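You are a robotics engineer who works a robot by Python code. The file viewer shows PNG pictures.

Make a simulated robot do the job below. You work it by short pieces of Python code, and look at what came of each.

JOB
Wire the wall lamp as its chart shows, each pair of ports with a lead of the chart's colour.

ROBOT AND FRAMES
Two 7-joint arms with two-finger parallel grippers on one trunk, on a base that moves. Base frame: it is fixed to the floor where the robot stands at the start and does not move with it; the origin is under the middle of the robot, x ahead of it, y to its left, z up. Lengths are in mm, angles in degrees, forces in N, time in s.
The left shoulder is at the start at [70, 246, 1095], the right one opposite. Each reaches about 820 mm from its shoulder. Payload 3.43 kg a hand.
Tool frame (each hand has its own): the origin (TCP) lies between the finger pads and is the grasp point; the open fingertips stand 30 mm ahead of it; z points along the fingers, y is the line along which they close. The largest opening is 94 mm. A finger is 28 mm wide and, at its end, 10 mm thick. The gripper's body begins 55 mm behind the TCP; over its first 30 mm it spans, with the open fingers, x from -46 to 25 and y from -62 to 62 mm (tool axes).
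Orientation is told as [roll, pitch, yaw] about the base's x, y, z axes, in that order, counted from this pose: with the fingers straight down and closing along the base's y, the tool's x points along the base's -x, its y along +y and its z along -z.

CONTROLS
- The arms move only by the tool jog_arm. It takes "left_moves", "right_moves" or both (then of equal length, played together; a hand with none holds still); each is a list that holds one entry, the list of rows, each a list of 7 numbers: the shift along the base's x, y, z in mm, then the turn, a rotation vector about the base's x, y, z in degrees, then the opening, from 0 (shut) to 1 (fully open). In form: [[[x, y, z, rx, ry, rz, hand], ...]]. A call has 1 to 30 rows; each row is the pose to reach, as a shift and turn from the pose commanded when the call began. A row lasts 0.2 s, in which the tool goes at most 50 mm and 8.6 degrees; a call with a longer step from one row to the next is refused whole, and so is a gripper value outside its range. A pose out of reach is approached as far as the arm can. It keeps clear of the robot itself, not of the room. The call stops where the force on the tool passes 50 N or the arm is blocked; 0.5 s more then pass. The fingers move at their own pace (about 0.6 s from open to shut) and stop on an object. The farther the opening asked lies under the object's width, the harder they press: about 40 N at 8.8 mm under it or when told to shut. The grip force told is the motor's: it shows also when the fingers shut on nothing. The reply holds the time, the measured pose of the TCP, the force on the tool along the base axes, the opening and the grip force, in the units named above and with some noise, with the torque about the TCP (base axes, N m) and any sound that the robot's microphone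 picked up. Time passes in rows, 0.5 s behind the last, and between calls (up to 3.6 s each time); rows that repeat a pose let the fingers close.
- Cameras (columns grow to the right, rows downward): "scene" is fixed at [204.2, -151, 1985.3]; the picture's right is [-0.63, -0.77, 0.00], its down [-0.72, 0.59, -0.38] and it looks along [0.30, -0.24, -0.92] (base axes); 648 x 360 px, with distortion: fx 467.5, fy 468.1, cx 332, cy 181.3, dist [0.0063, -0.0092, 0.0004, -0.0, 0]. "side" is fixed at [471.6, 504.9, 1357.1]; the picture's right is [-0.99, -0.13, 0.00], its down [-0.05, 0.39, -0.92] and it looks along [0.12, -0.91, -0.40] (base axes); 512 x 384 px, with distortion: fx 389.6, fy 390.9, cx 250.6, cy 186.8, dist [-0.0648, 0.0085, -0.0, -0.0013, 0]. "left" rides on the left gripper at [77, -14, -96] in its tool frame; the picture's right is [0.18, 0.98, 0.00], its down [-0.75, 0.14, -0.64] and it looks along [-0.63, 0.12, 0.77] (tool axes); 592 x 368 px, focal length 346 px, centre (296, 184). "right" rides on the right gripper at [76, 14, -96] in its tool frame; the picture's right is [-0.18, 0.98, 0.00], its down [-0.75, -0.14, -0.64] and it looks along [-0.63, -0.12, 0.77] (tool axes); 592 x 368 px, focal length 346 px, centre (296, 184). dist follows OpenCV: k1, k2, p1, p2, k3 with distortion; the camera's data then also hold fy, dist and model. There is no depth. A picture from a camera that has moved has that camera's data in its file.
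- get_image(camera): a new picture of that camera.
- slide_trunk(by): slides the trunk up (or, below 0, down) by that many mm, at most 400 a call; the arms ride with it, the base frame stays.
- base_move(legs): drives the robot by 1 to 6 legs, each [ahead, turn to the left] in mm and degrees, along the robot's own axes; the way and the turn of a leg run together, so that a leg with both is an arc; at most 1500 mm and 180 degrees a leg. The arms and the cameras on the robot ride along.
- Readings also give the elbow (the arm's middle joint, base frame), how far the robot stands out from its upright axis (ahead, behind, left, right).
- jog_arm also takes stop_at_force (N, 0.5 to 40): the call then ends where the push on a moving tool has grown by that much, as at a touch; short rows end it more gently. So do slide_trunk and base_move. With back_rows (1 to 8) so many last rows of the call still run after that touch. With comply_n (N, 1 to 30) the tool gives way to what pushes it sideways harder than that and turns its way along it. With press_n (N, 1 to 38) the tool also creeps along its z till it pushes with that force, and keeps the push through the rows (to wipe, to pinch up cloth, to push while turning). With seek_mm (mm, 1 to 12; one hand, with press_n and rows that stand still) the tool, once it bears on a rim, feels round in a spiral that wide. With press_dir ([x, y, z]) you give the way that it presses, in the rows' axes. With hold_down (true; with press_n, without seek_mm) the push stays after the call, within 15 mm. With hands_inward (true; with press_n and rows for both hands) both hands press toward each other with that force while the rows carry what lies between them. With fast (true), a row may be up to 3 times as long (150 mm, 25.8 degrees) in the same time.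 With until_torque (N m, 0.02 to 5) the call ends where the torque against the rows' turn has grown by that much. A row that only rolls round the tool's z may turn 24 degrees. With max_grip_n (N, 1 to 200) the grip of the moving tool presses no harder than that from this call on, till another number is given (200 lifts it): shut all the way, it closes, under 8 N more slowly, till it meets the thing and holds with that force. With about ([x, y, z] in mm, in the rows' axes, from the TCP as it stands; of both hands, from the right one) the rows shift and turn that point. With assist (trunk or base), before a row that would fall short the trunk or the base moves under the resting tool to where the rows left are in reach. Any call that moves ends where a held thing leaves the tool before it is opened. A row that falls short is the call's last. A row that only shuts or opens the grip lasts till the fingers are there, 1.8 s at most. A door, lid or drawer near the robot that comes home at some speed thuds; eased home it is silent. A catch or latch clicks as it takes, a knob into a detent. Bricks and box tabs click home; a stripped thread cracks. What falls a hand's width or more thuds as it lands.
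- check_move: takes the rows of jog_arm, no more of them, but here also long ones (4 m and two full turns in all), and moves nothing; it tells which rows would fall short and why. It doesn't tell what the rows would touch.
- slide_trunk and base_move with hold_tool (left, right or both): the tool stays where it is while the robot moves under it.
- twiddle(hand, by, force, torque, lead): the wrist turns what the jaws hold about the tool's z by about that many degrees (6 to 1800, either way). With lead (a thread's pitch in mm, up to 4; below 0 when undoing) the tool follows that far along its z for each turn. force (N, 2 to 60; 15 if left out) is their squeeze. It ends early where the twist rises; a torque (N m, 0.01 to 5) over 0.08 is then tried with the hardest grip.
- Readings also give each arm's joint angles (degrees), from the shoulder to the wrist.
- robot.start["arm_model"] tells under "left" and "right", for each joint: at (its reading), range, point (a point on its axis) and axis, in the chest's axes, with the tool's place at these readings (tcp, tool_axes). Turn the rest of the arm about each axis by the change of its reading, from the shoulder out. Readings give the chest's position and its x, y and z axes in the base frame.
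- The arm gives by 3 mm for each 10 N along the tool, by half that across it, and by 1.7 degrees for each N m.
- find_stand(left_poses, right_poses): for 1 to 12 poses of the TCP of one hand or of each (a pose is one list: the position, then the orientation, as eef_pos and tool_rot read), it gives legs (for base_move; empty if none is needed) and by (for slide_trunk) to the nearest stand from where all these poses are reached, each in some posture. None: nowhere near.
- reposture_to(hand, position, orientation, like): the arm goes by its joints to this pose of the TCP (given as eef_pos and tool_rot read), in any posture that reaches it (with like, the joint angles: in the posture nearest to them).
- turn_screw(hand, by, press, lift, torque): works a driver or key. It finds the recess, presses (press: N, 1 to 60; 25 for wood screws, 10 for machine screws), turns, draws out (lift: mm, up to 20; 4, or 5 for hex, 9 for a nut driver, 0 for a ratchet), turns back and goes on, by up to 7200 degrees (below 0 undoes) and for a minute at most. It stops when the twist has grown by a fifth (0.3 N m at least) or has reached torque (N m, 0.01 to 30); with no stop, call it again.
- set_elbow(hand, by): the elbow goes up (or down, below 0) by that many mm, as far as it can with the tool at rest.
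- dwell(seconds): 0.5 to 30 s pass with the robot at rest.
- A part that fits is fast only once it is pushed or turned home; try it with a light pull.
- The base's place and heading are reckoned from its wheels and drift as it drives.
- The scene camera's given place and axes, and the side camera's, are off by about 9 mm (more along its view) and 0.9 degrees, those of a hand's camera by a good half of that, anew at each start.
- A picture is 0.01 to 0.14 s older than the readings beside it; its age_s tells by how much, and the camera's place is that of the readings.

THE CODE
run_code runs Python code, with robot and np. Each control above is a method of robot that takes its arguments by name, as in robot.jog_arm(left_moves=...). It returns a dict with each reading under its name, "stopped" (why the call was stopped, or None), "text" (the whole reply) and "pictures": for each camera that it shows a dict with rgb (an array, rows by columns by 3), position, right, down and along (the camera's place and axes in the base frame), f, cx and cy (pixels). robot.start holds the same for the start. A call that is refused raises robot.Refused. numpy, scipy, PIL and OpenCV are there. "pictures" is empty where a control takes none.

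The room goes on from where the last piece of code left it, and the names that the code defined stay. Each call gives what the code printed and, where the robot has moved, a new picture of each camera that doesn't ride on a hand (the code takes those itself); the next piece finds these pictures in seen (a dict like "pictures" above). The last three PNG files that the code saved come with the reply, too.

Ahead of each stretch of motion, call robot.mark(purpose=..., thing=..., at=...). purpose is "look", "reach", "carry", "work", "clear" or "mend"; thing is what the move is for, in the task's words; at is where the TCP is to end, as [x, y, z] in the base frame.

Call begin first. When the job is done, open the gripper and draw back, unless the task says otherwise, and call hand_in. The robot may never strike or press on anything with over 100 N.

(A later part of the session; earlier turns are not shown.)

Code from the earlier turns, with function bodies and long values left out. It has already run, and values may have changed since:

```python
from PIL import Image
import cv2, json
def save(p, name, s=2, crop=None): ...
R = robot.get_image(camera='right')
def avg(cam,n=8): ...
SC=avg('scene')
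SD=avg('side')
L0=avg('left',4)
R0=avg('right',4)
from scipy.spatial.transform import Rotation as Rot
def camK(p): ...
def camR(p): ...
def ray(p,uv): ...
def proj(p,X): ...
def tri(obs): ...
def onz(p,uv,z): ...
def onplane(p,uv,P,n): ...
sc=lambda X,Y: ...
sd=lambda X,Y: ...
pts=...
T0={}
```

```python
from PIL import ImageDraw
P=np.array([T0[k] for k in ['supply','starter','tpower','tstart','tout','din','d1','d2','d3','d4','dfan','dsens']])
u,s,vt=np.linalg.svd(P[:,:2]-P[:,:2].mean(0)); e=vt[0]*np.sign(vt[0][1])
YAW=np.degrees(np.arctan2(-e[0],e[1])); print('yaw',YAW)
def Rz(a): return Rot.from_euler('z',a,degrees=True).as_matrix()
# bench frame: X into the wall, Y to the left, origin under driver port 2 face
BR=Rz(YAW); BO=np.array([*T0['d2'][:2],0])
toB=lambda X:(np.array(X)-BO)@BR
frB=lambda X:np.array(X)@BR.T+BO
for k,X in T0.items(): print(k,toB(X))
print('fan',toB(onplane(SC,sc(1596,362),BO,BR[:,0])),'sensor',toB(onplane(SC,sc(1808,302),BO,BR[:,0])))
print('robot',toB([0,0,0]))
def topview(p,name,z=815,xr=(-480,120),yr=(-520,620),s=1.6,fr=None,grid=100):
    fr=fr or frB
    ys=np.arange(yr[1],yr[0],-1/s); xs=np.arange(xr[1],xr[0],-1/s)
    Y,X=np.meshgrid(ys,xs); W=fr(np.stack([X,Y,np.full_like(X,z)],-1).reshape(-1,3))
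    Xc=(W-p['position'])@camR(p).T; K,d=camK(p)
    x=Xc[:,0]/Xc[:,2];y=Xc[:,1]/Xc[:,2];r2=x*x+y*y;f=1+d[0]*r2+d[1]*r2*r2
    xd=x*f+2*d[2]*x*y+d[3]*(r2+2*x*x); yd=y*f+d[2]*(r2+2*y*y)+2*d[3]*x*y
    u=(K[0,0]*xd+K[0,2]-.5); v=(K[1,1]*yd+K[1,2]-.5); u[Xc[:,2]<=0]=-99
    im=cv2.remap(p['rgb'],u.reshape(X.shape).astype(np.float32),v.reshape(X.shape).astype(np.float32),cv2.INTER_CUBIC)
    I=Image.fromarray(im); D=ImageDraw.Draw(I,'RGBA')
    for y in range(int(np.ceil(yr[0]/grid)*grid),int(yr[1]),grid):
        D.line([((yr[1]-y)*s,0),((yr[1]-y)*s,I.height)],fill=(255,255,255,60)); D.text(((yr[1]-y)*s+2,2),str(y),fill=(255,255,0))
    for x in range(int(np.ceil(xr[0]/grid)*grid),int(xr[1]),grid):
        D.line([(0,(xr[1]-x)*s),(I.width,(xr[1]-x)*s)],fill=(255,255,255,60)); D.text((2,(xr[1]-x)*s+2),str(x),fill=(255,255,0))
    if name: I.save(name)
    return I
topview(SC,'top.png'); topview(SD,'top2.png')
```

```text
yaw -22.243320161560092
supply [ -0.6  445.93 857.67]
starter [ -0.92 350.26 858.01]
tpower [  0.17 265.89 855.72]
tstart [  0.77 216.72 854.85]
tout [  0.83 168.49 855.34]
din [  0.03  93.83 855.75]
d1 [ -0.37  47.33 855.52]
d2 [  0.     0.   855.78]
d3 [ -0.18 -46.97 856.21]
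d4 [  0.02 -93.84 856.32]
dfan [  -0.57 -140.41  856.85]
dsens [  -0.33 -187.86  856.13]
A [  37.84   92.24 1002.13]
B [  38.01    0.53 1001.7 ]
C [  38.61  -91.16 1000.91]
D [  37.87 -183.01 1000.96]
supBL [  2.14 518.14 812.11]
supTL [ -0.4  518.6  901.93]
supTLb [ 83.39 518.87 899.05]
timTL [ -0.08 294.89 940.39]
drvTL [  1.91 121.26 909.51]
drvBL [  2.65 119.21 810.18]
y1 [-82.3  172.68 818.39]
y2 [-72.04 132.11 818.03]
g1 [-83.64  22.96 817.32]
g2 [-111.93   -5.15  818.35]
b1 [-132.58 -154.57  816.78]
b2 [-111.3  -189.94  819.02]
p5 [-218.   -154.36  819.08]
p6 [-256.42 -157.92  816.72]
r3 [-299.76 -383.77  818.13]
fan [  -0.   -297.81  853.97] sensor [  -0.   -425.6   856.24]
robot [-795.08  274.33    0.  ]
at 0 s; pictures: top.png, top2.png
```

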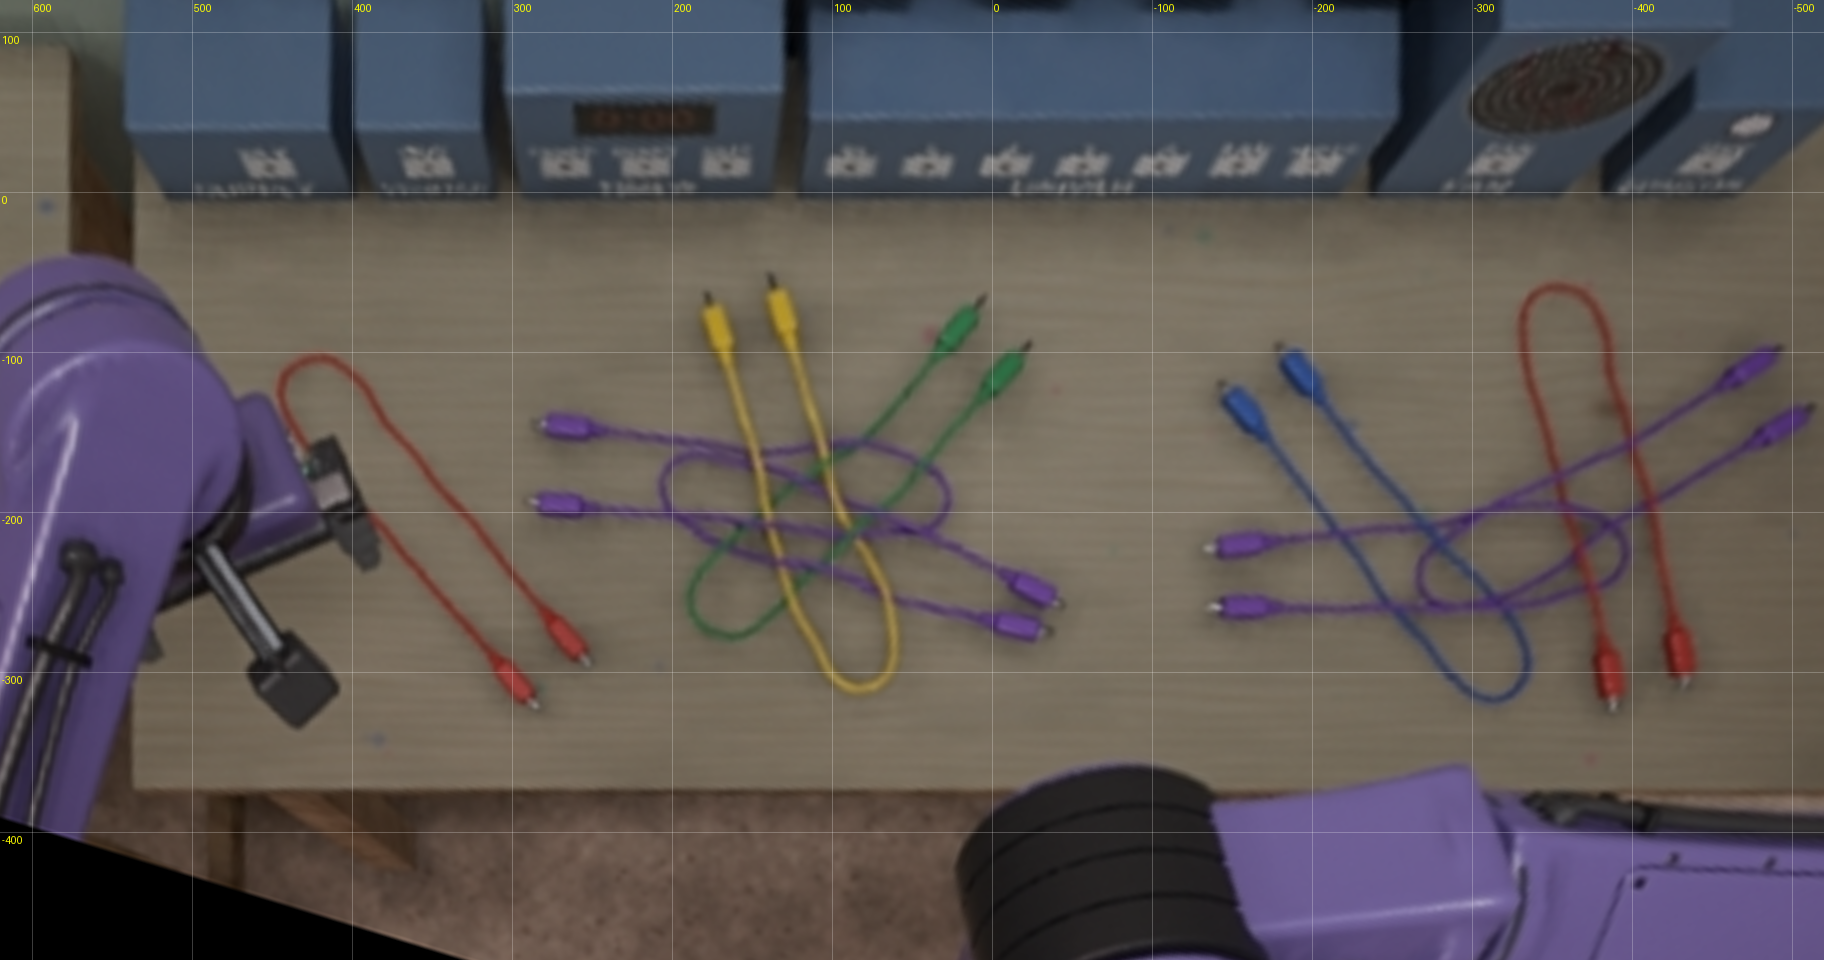

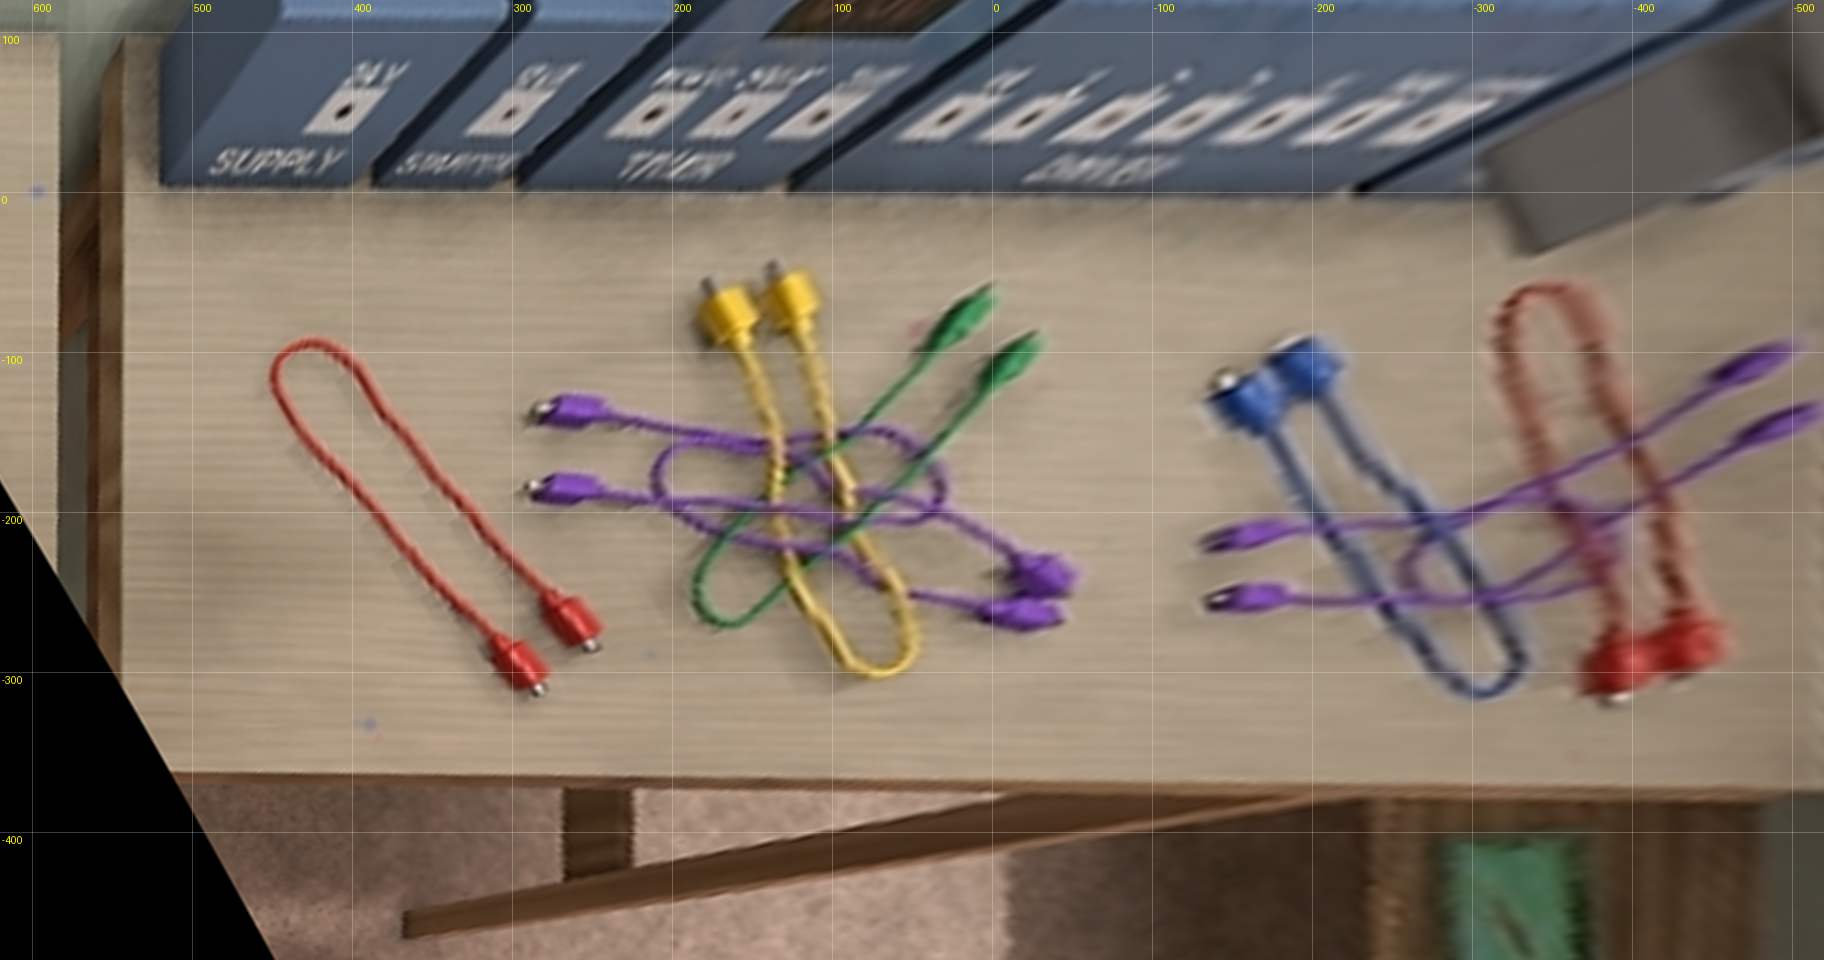

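```python
R0m=np.diag([-1.,1,-1])
def rpy2R(r): return Rot.from_euler('xyz',r,degrees=True).as_matrix()@R0m
def R2rpy(Rm): return Rot.from_matrix(Rm@R0m).as_euler('xyz',degrees=True)
AM={h:{k:np.array(v,float) for k,v in robot.start['arm_model'][h].items()} for h in('left','right')}
def rotm(ax,a):
    ax=ax/np.linalg.norm(ax); K=np.array([[0,-ax[2],ax[1]],[ax[2],0,-ax[0]],[-ax[1],ax[0],0]]); return np.eye(3)+np.sin(a)*K+(1-np.cos(a))*K@K
def fk(h,q):
    m=AM[h]; Rm=np.eye(3); t=np.zeros(3); pts=[];axs=[]
    for i in range(7):
        p=Rm@m['point'][i]+t; a=Rm@m['axis'][i]; pts.append(p); axs.append(a)
        Ri=rotm(a,np.radians(q[i]-m['at'][i])); Rm=Ri@Rm; t=Ri@(t-p)+p
    return Rm@m['tcp']+t, Rm@m['tool_axes'].T, np.array(pts), np.array(axs)
def ik(h,p,Rt,q0,it=60):
    q=np.array(q0,float); rg=AM[h]['range']; mid=rg.mean(1); half=(rg[:,1]-rg[:,0])/2
    for k in range(it):
        x,Rm,pts,axs=fk(h,q)
        e=np.r_[p-x,200*Rot.from_matrix(Rt@Rm.T).as_rotvec()]
        J=np.r_[np.cross(axs,x-pts).T,200*axs.T]
        Jp=J.T@np.linalg.inv(J@J.T+100*np.eye(6))
        g=-((q-mid)/half)**5*0.05 if k<it-10 else np.zeros(7)
        dq=Jp@e+(np.eye(7)-Jp@J)@g; dq*=min(1,0.3/max(1e-9,abs(dq).max()))
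        q=np.clip(q+np.degrees(dq),rg[:,0]+1,rg[:,1]-1)
    x,Rm,pts,axs=fk(h,q)
    return q,np.linalg.norm(p-x)+200*np.linalg.norm(Rot.from_matrix(Rt@Rm.T).as_rotvec())
def tiltR(yaw,tilt=25): return rpy2R([0,-tilt,yaw])
print(tiltR(0))
def tcp_for(c,yaw,tilt=25):  # plug centre c
    d=Rz(yaw)[:,0]; return np.array(c,float)-14*d+np.array([0,0,27.])
def test(h,base,c,yaw,q0,zc=1095):
    p=tcp_for(c,yaw)-np.array([base[0],base[1],zc]); return ik(h,p,tiltR(yaw),q0)
for base in [(-640,0)]:
  for h,ys in(('left',[446,350,217,94,0,-94,-183]),('right',[168,94,0,-94,-188,-298,-426])):
    q=AM[h]['at']
    for y in ys:
        q,e=test(h,base,(-15,y,856),0,q); print(h,y,q.round(),round(e,1),fk(h,q)[2][3].round())
  for h,c,yaw in [('left',(-305,300,817),-141),('left',(-146,266,817),85),('left',(-247,-25,817),-115),('right',(-247,-25,817),-115),('right',(-300,-384,817),-175),('right',(-300,-384,817),185),('right',(-108,-472,817),-60),('right',(-218,-154,817),95)]:
    q,e=test(h,base,(-15,c[1]*.7,856),0,AM[h]['at'])
    for s in np.linspace(0,1,10):
        q,e=test(h,base,np.array((-15,c[1]*.7,856))*(1-s)+s*np.array(c),yaw*s,q)
    print(h,c,yaw,q.round(),round(e,1),fk(h,q)[2][3].round())
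```

```text
[[-0.91  0.    0.42]
 [ 0.    1.    0.  ]
 [-0.42  0.   -0.91]]
left 446 [135.  42.   8.  84. -38. -35.  13.] 0.0 [243. 439. 133.]
left 350 [137.  29.   8.  93. -41. -28.  28.] 0.0 [267. 384. 165.]
left 217 [135.  10.  13.  96. -41. -25.  47.] 0.0 [291. 292. 183.]
left 94 [131.  -1.  24.  89. -44. -33.  66.] 0.0 [306. 229. 170.]
left 0 [122.  -5.  37.  78. -51. -48.  80.] 0.0 [325. 202. 133.]
left -94 [108. -13.  53.  58. -58. -66.  87.] 0.0 [339. 159.  69.]
left -183 [ 88. -22.  79.  20. -79. -83.  81.] 161.4 [327. 111. -16.]
right 168 [ 98. -22.  56.  32. -55. -75.  82.] 94.9 [ 329. -115.   19.]
right 94 [103. -10.  61.  58. -66. -72.  90.] 0.0 [ 347. -172.   52.]
right 0 [108.   7.  59.  78. -72. -67.  91.] 0.0 [ 351. -259.   76.]
right -94 [111.  23.  56.  89. -76. -63.  86.] 0.0 [ 333. -335.   86.]
right -188 [113.  37.  53.  95. -79. -61.  77.] 0.0 [ 302. -402.   81.]
right -298 [114.  52.  52.  95. -79. -60.  61.] 0.0 [ 256. -461.   63.]
right -426 [113.  64.  53.  86. -72. -60.  38.] 0.0 [ 212. -496.   41.]
left (-305, 300, 817) -141 [113.  83.  52. 120. -40. -99. -78.] 0.0 [133. 531.   7.]
left (-146, 266, 817) 85 [137.  -7.   7. 105. -26. -48. 139.] 0.0 [287. 206. 190.]
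left (-247, -25, 817) -115 [ 98.  29.  68. 108. -53. -61. -30.] 0.0 [335. 363.  28.]
right (-247, -25, 817) -115 [140. -22.  27.  92.  12. -71. 171.] 75.0 [ 260. -125.  184.]
right (-300, -384, 817) -175 [132. -13. -30. 113.  43. -63. 152.] 0.0 [ 300. -195.  171.]
right (-300, -384, 817) 185 [ 136.   72.   25.  113.  -40. -108. -120.] 0.0 [ 160. -517.   54.]
right (-108, -472, 817) -60 [129.  -5. -28. 100.  25. -19.  35.] 0.0 [ 312. -233.  162.]
right (-218, -154, 817) 95 [118.  58.  45. 119. -51. -55. -38.] 0.0 [ 232. -480.   62.]
at 0 s; pictures: none, as the robot has not moved
```

```python
for cam in('left','right'):
    ps=[robot.get_image(camera=cam)['pictures'][cam] for _ in range(6)]
    print(cam,np.array([p['position'] for p in ps]).std(0), np.array([p['along'] for p in ps]).std(0)*57.3, ps[0]['position'], np.round(ps[0]['along'],4).tolist())
S=dict(robot.start)
LOG=[]
def upd(r):
    global S
    S={**S,**r}; LOG.append({k:v for k,v in r.items() if k!='pictures'}); return r
def pose(h): return np.array(S[h+'_eef_pos'],float), rpy2R(S[h+'_tool_rot'])
def show(h=None):
    for hh in([h] if h else['left','right']):
        p,Rm=pose(hh)
        print(hh,'B',toB(p).round(1),'rpyB',R2rpy(BR.T@Rm).round(1),'F(B)',(np.array(S[hh+'_contact_force'])@BR).round(1),'open',S[hh+'_opening'],'grip',S[hh+'_finger_force'],'q',np.round(S[hh+'_joint angles']).astype(int).tolist())
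    print('t',S['clock'],'stopped',S['stopped'])
def mkrows(h,ps,Rs,gs):
    p0,R0_=pose(h)
    return [[*map(float,p-p0),*map(float,Rot.from_matrix(Rm@R0_.T).as_rotvec(degrees=True)),float(np.clip(g,0,1))] for p,Rm,g in zip(ps,Rs,gs)]
# right arm to a ready pose in front (robot frame = base frame now)
p0,Rr=pose('right'); tgt=np.array([300,-400,1130.])
n=10; s=(1-np.cos(np.pi*np.arange(1,n+1)/n))/2
rows=mkrows('right',[p0+(tgt-p0)*x for x in s],[Rr]*n,[1]*n)
print(robot.check_move(right_moves=[rows])['text'])
```

```text
left [0. 0. 0.] [0. 0. 0.] [ 405.9  -75.7 1276.6] [0.6304, 0.1173, -0.7673]
right [0. 0. 0.] [0. 0. 0.] [   0.5 -597.3 1200.5] [0.6315, -0.1178, -0.7664]
right hand would fall short: row 8, 9, 10 (row 8: joint 2, 6 at its end (1 is at the shoulder); short by 18.0 mm and 0.0 degrees; the last pose is in reach with the trunk moved by 50.0 mm; with assist the robot looks for a place from which the rows are in reach)
at 0 s; pictures: scene, side
```

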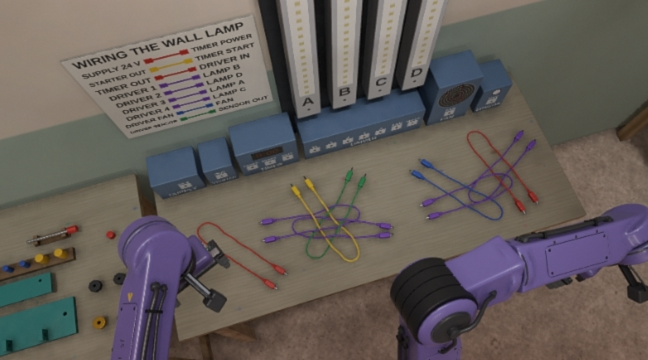

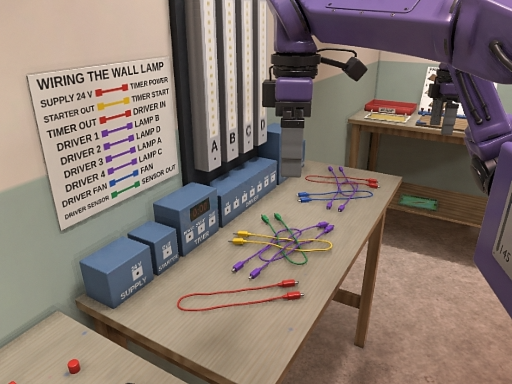

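```python
q,e=ik('right',np.array([310,-400,1050-1095.]),rpy2R([0,0,0]),[113,50,50,95,-75,-70,60]); print(q,e,fk('right',q)[2][3])
robot.mark(purpose='reach',thing='leads on the bench',at=[310,-400,1050])
r=upd(robot.reposture_to(hand='right',position=[310,-400,1050],orientation=[0,0,0],like=[float(x) for x in q])); print(r['text'])
```

```text
[ 109.38  101.31  100.75  130.     -7.89 -153.58   97.02] 3.998970957957952e-13 [  41.34 -535.63   -3.95]
clock: 5.7
left_eef_pos: [482.1, -62.2, 1180.5]
left_tool_rot: [0.1, 0.0, 0.0]
left_contact_force: [0.3, 0.4, -0.2]
left_ft_torque: [0.01, -0.03, 0.04]
left_opening: 94.0
left_finger_force: 0.0
left_joint angles: [149.2, -14.8, 40.8, 53.3, 28.6, -115.3, 79.6]
left_elbow: [229.7, 154.6, 1319.4]
right_eef_pos: [310.2, -399.9, 1049.8]
right_tool_rot: [0.0, 0.1, 0.1]
right_contact_force: [0.1, 0.2, 1.4]
right_ft_torque: [-0.02, 0.0, 0.04]
right_opening: 93.8
right_finger_force: 0.1
right_joint angles: [108.7, 101.3, 101.4, 130.0, -7.8, -153.5, 96.9]
right_elbow: [39.5, -532.5, 1089.2]
trunk travel left (down, up): [-675.0, 165.0]
robot x, y, heading: [0.4, 1.3, -0.0]
stands out: [534.0, 272.0, 312.0, 602.0]
chest position: [-0.4, -1.5, 1094.7]
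chest axes: [[1.0, 0.0, -0.0001], [0.0, 1.0, 0.0003], [0.0001, -0.0003, 1.0]]
at 6 s; pictures: scene, side
```

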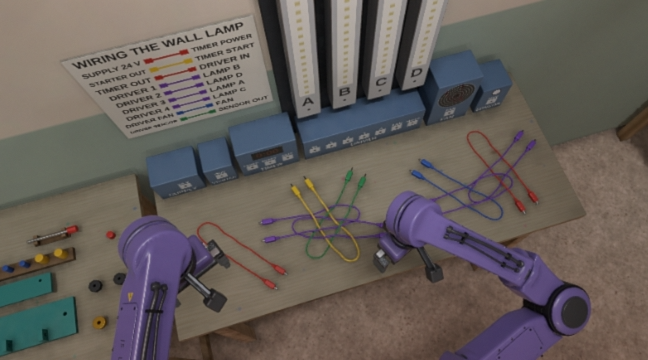

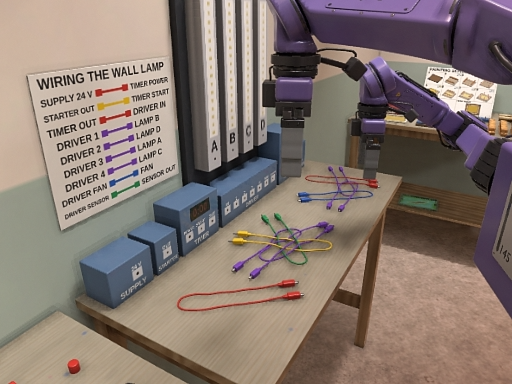

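```python
PICS={}
def snap(h,name=None,n=3):
    p=avg(h,n); p['tcp'],p['R']=pose(h); p['hand']=h; p['open']=S[h+'_opening']
    if name: PICS[name]=p
    return p
p=snap('right','R1'); save(p,'right.png',3); show()
```

```text
left B [-325.3  399.3 1180.5] rpyB [ 0.1  0.  22.2] F(B) [ 0.1  0.5 -0.2] open 94.0 grip 0.0 q [149, -15, 41, 53, 29, -115, 80]
right B [-356.6   21.6 1049.8] rpyB [ 0.   0.1 22.3] F(B) [0.  0.2 1.4] open 93.8 grip 0.1 q [109, 101, 101, 130, -8, -154, 97]
t 5.7 stopped None
at 6 s; pictures: right.png
```

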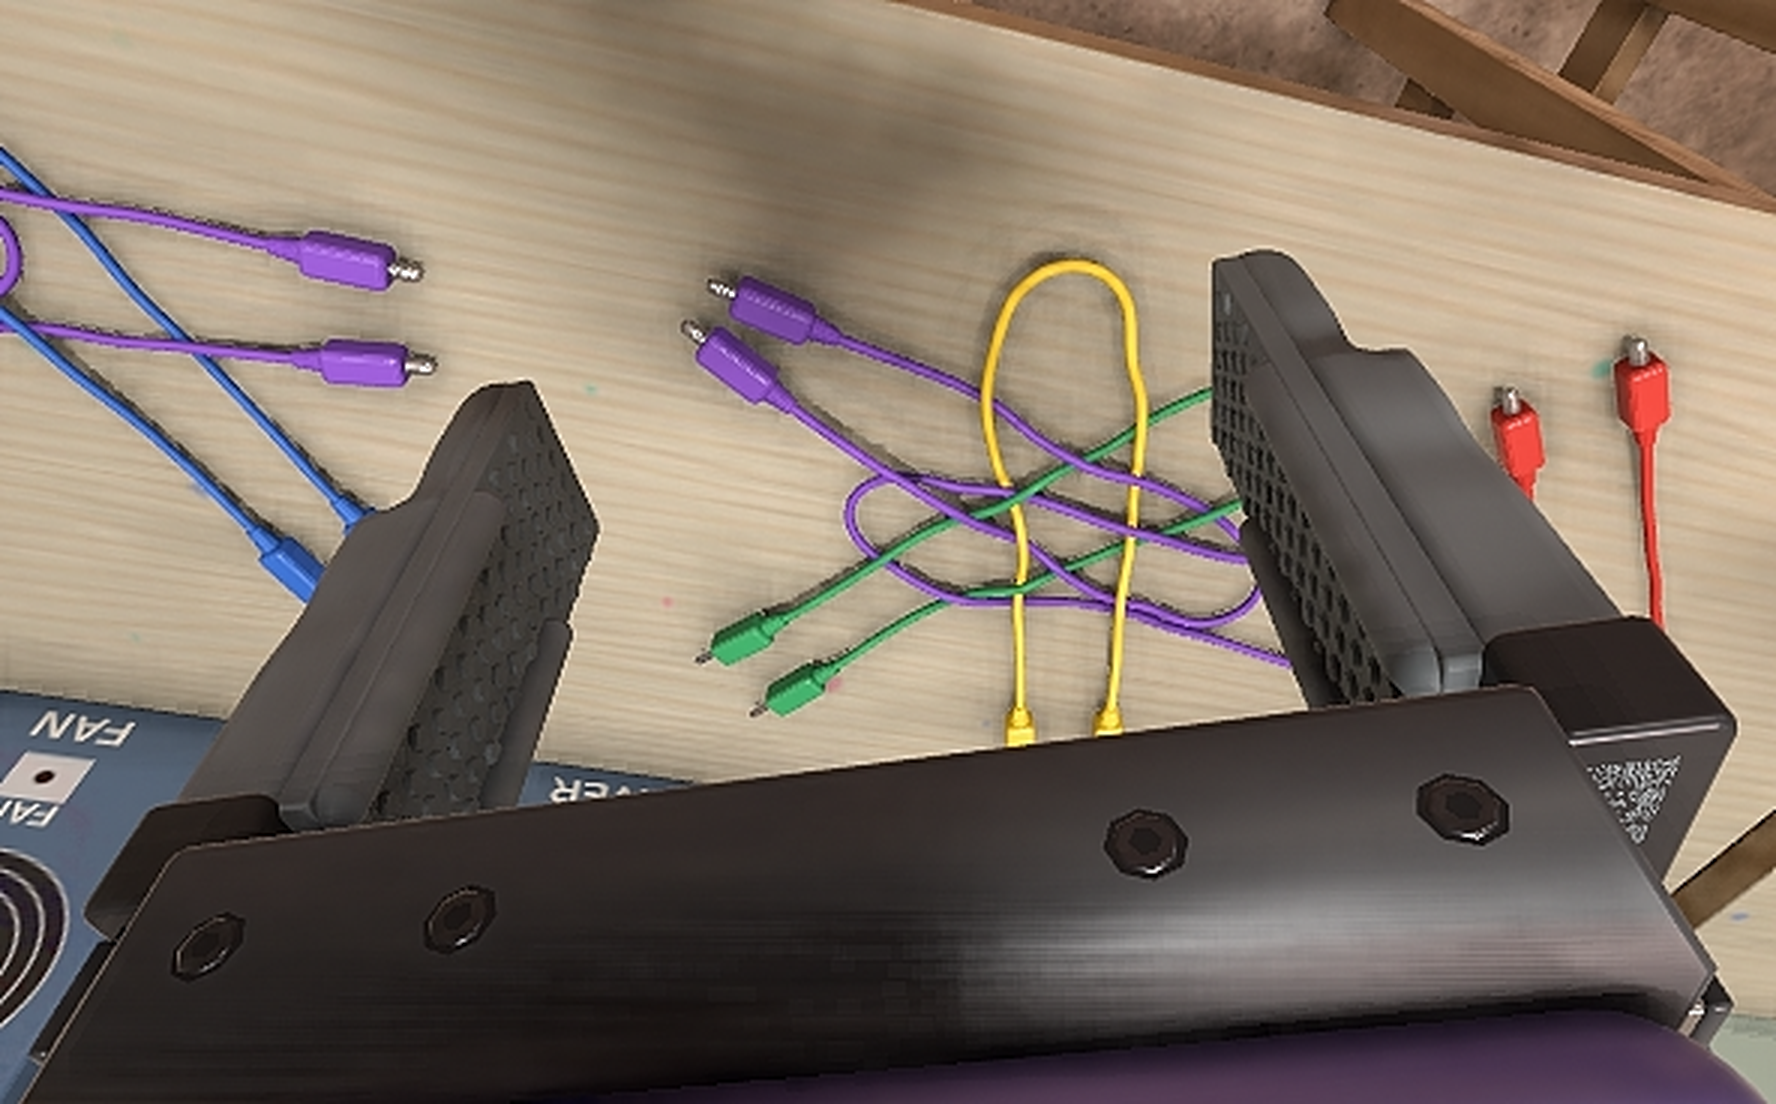

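```python
p=snap('right','R1',8); save(p,'right.png',10,crop=(265,100,435,235))
save(p,'right2.png',12,crop=(80,60,150,140))
```

```text
at 6 s; pictures: right.png, right2.png
```

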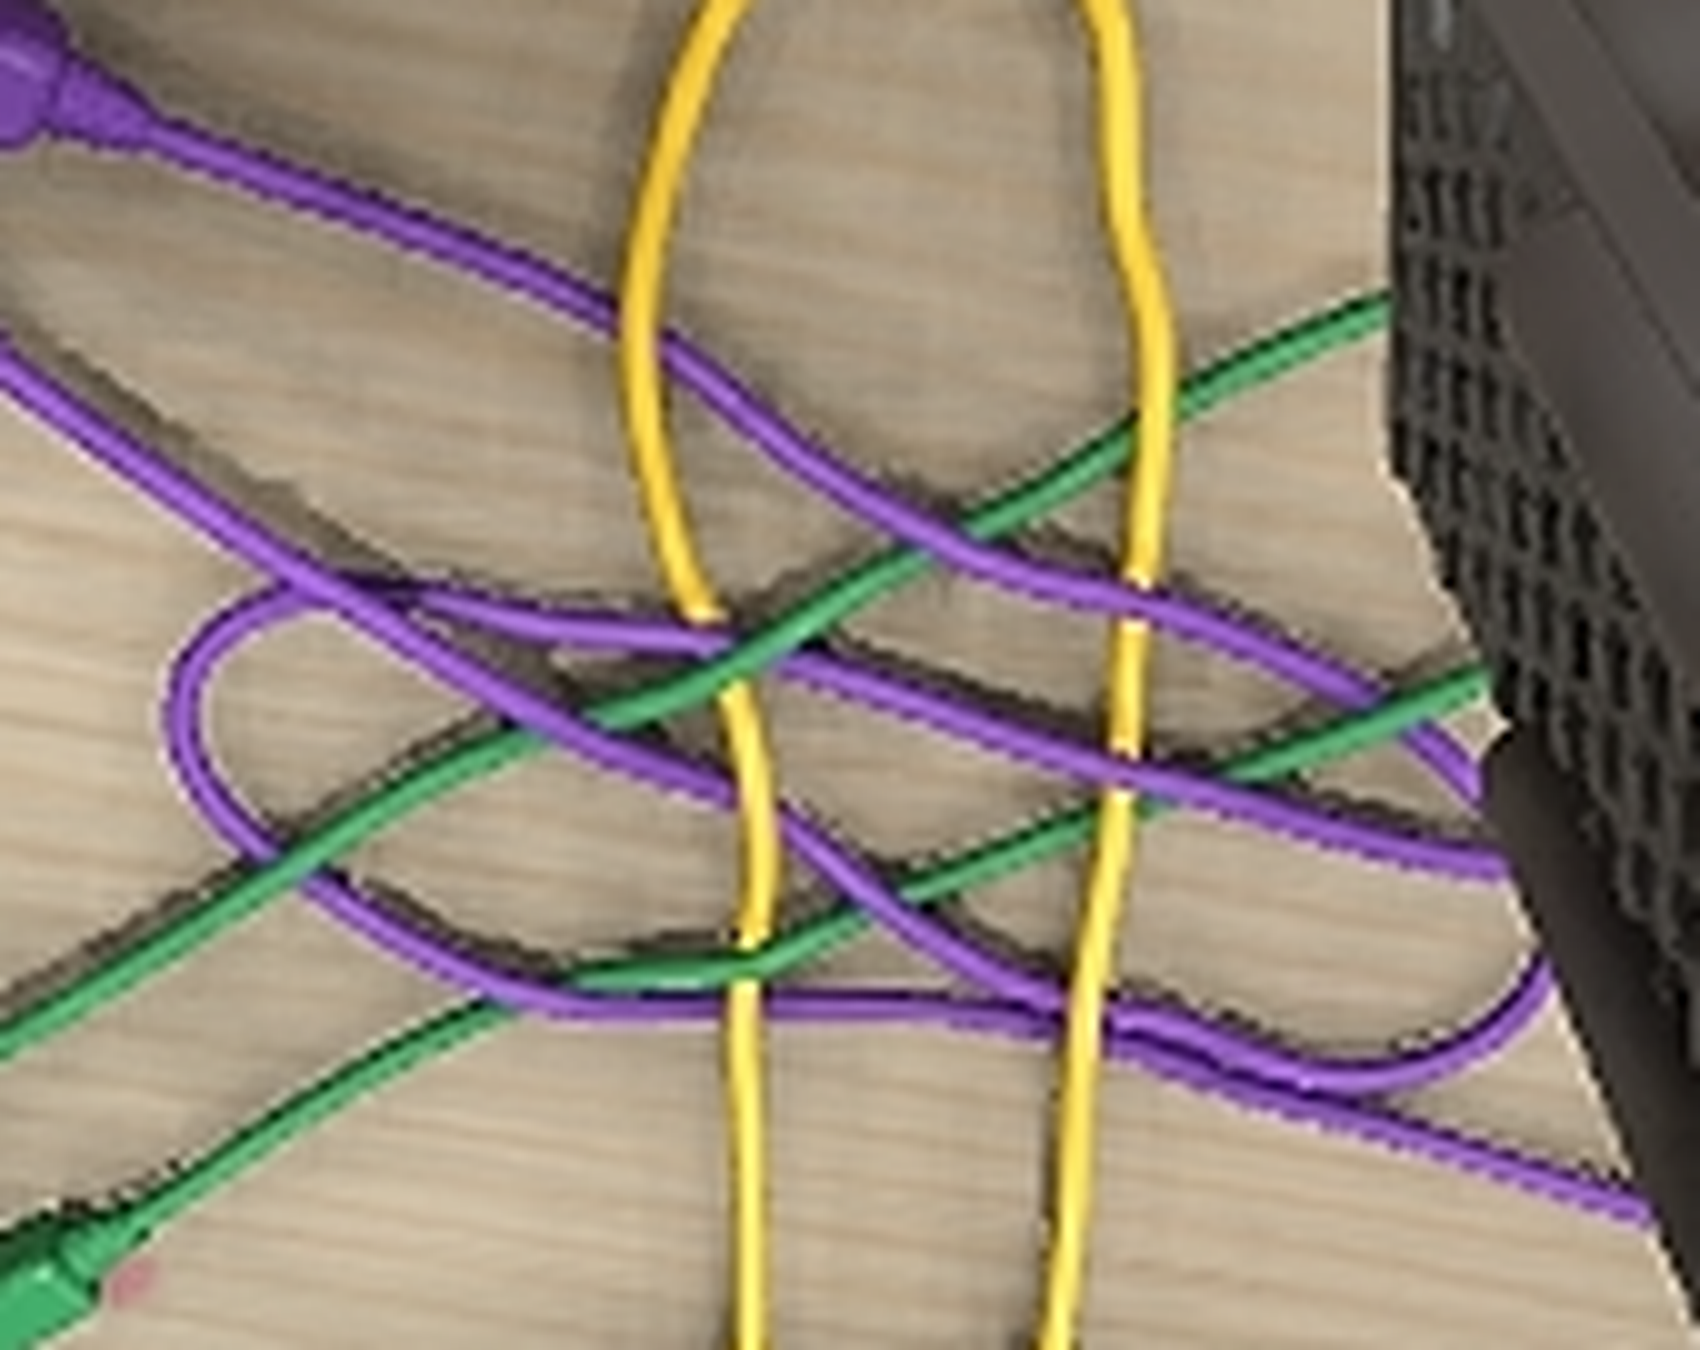

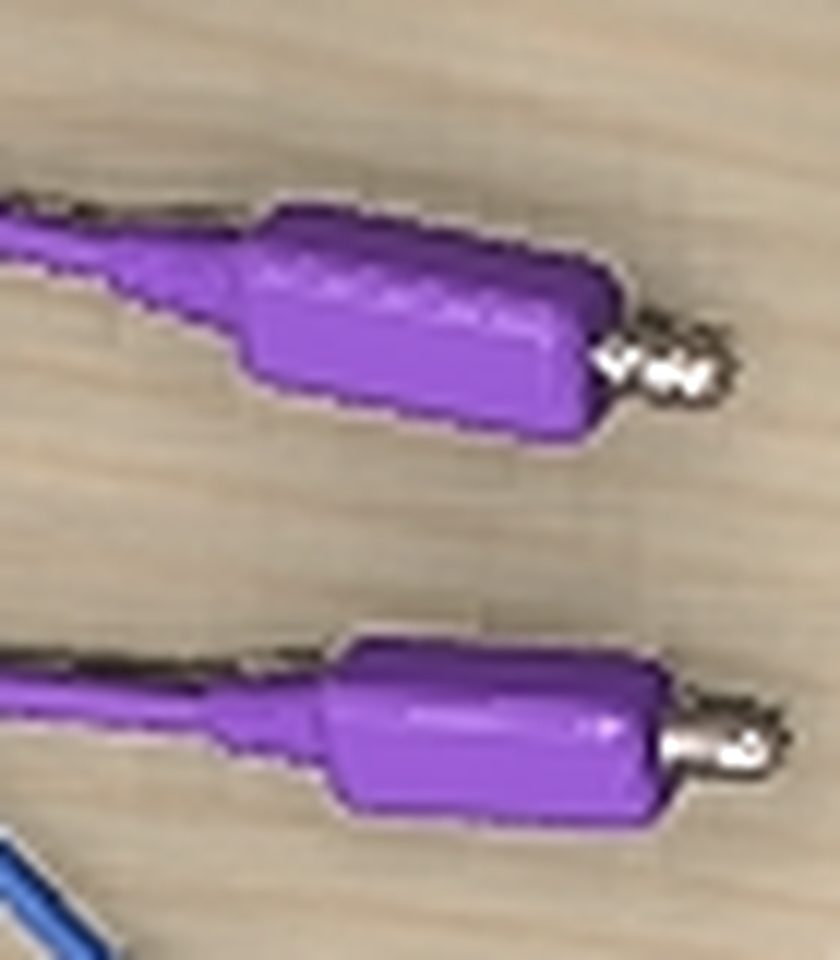

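```python
goal=frB([-635,100,0]); d=goal[:2]; hd=np.degrees(np.arctan2(d[1],d[0])); print(goal,hd,np.linalg.norm(d))
robot.mark(purpose='reach',thing='leads on the bench',at=[float(x) for x in frB([-153,38,1180])])
r=upd(robot.base_move(legs=[[0,float(hd)],[float(np.linalg.norm(d)),0],[0,float(YAW-hd)]])); print(r['text']); show()
```

```text
[  82.17 -221.95    0.  ] -69.68371757208982 236.6742280143635
clock: 14.0
left_eef_pos: [502.3, -462.1, 1181.1]
left_tool_rot: [0.0, 0.0, -22.6]
left_contact_force: [0.6, -0.3, -0.5]
left_ft_torque: [0.0, 0.01, 0.04]
left_opening: 94.0
left_finger_force: 0.1
left_joint angles: [143.8, -9.7, 52.9, 53.7, 16.5, -117.5, 87.0]
left_elbow: [381.8, -155.5, 1312.1]
right_eef_pos: [212.0, -708.6, 1049.8]
right_tool_rot: [-0.1, 0.0, -22.6]
right_contact_force: [0.5, -1.4, -0.7]
right_ft_torque: [0.02, 0.0, 0.01]
right_opening: 93.8
right_finger_force: 0.1
right_joint angles: [108.8, 101.4, 101.2, 130.0, -8.2, -153.2, 96.5]
right_elbow: [-85.5, -733.3, 1091.5]
trunk travel left (down, up): [-676.0, 164.0]
robot x, y, heading: [79.2, -218.9, -22.7]
stands out: [536.0, 272.0, 309.0, 603.0]
chest position: [81.4, -220.2, 1096.2]
chest axes: [[0.9222, -0.3866, 0.0001], [0.3866, 0.9222, 0.0006], [-0.0003, -0.0005, 1.0]]
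left B [-155.2   36.8 1181.1] rpyB [ 0.   0.  -0.4] F(B) [ 0.7 -0.1 -0.5] open 94.0 grip 0.1 q [144, -10, 53, 54, 16, -118, 87]
right B [-330.6 -301.3 1049.8] rpyB [-0.1  0.  -0.4] F(B) [ 1.  -1.1 -0.7] open 93.8 grip 0.1 q [109, 101, 101, 130, -8, -153, 96]
t 14.0 stopped None
at 14 s; pictures: scene, side
```

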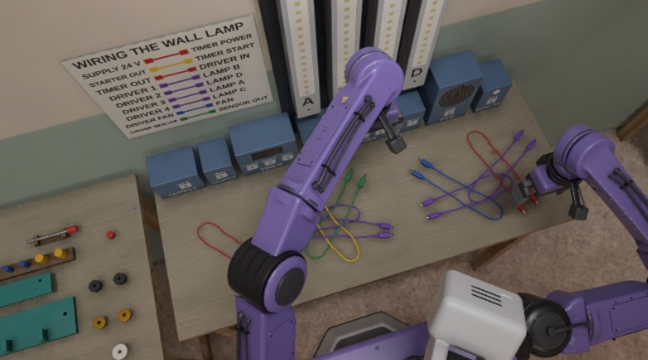

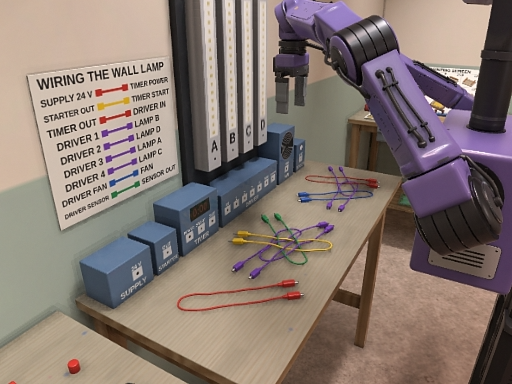

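```python
save(snap('right','R2',6),'right.png',3); save(snap('left','L2',6),'left.png',3)
L0.update(tcp=np.array(robot.start['left_eef_pos']),R=rpy2R(robot.start['left_tool_rot']),hand='left',open=94.0); PICS['L0']=L0
R0.update(tcp=np.array(robot.start['right_eef_pos']),R=rpy2R(robot.start['right_tool_rot']),hand='right',open=93.8); PICS['R0']=R0
for k,p in PICS.items(): print(k,p['R'].T@(p['position']-p['tcp']),np.round(camR(p)@p['R'],4).tolist())
SC2=avg('scene'); SD2=avg('side'); print(SC2['position'],SD2['position'])
```

```text
R1 [ 76.44  14.33 -95.17] [[-0.1848, 0.9828, 0.0006], [-0.7546, -0.1416, -0.6408], [-0.6296, -0.1189, 0.7677]]
R2 [ 76.59  14.96 -96.03] [[-0.1821, 0.9833, -0.0023], [-0.7546, -0.1412, -0.6409], [-0.6304, -0.115, 0.7676]]
L2 [ 75.91 -15.67 -96.  ] [[0.1818, 0.9834, -0.0011], [-0.7547, 0.1387, -0.6413], [-0.6305, 0.1175, 0.7673]]
L0 [ 76.1  -13.63 -96.02] [[0.1847, 0.9828, 0.0032], [-0.7539, 0.1439, -0.6409], [-0.6304, 0.116, 0.7675]]
R0 [ 77.8  16.5 -95.6] [[-0.1832, 0.983, 0.0002], [-0.7534, -0.1403, -0.6424], [-0.6315, -0.1178, 0.7664]]
[ 204.2 -151.  1985.3] [ 471.6  504.9 1357.1]
at 14 s; pictures: right.png, left.png
```

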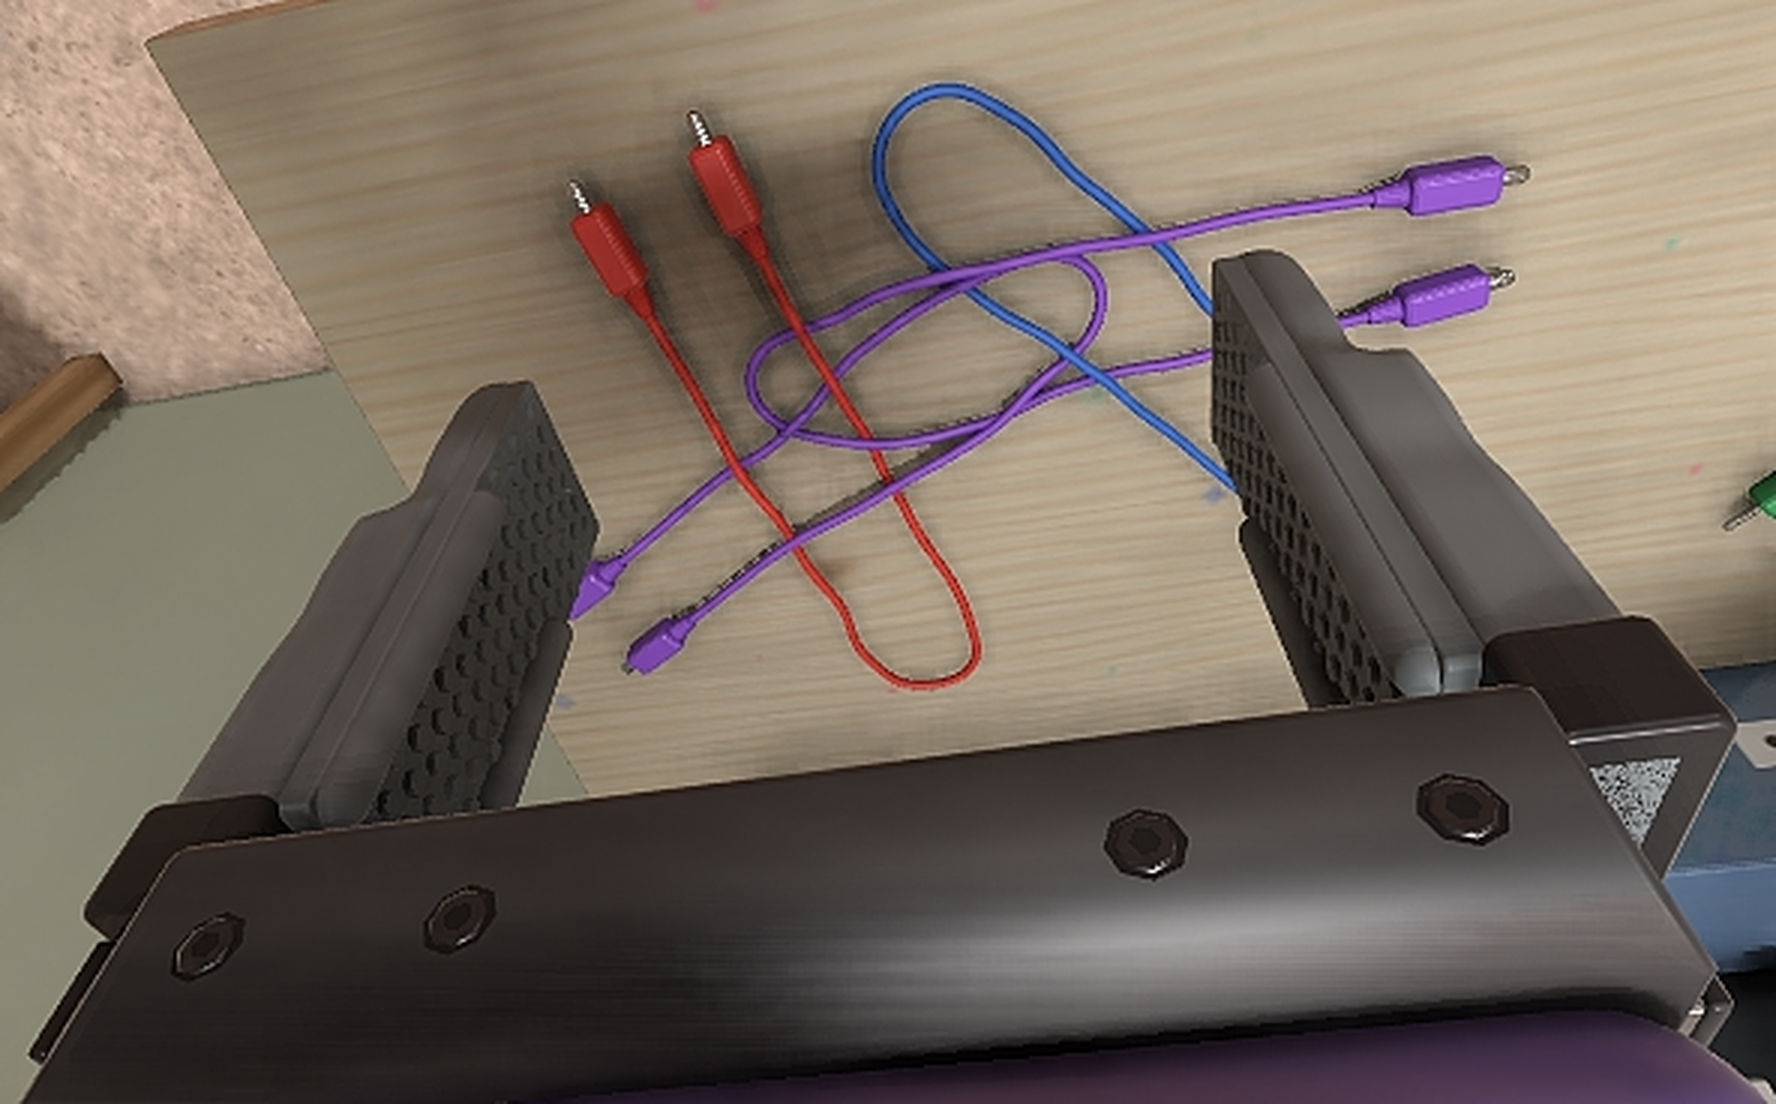

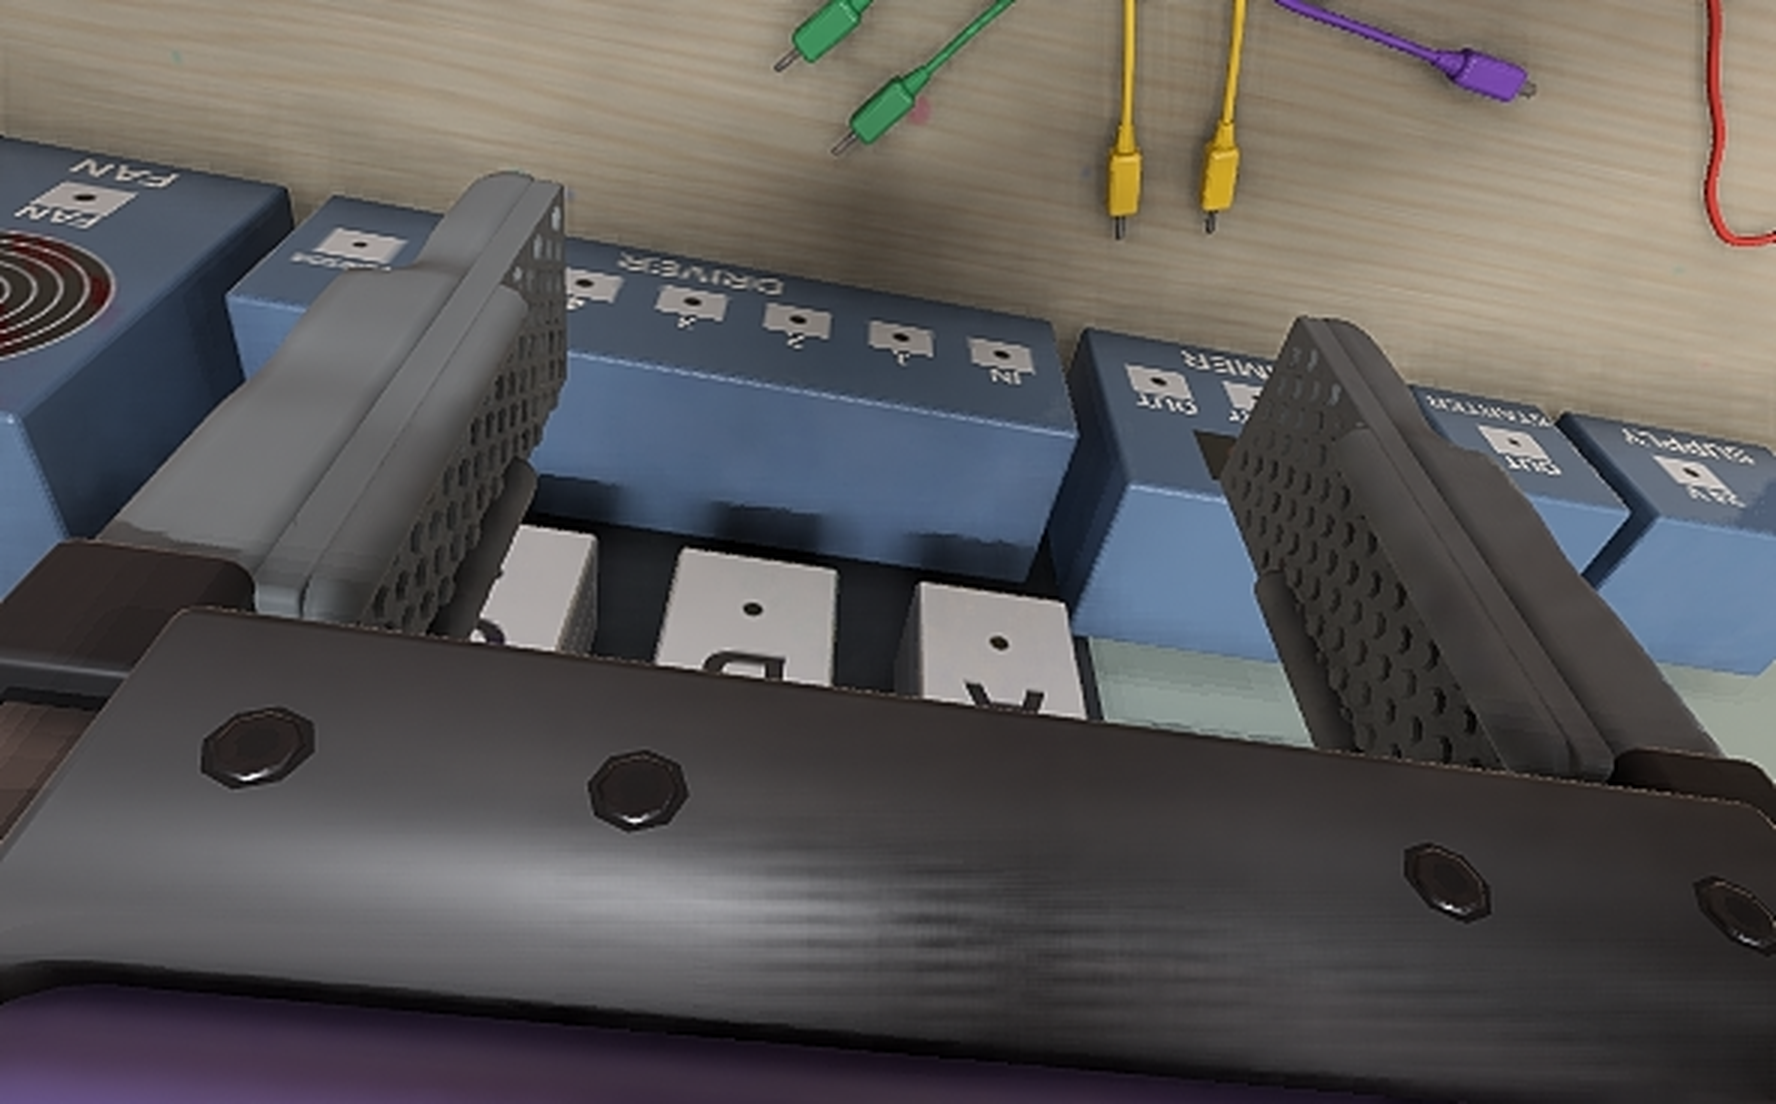

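```python
def tiles(items,name,s=8,cols=4,grid=10):
    ims=[]
    for p,(u,v),(w,hh),lab in items:
        x0,y0=int(round(u-w/2)),int(round(v-hh/2))
        im=Image.fromarray(p['rgb']).crop((x0,y0,x0+w,y0+hh)).resize((w*s,hh*s),Image.BICUBIC); D=ImageDraw.Draw(im,'RGBA')
        for x in range((x0//grid+1)*grid,x0+w,grid): D.line([((x-x0)*s,0),((x-x0)*s,hh*s)],fill=(0,255,255,45)); D.text(((x-x0)*s+2,0),str(x),fill=(255,255,0))
        for y in range((y0//grid+1)*grid,y0+hh,grid): D.line([(0,(y-y0)*s),(w*s,(y-y0)*s)],fill=(0,255,255,45)); D.text((0,(y-y0)*s+2),str(y),fill=(255,255,0))
        D.text((25,hh*s-12),lab,fill=(255,0,0)); ims.append(im)
    W=max(i.width for i in ims)+4;H=max(i.height for i in ims)+4; rws=(len(ims)+cols-1)//cols
    o=Image.new('RGB',(W*min(cols,len(ims)),H*rws))
    for i,im in enumerate(ims): o.paste(im,((i%cols)*W,(i//cols)*H))
    o.save(name)
tiles([(PICS['L0'],(170,120),(70,140),'L0'),(PICS['L0'],(435,160),(70,140),'L0'),(PICS['R1'],(175,180),(70,140),'R1'),(PICS['R1'],(425,140),(70,140),'R1')],'t.png',s=7)
```

```text
at 14 s; pictures: t.png
```

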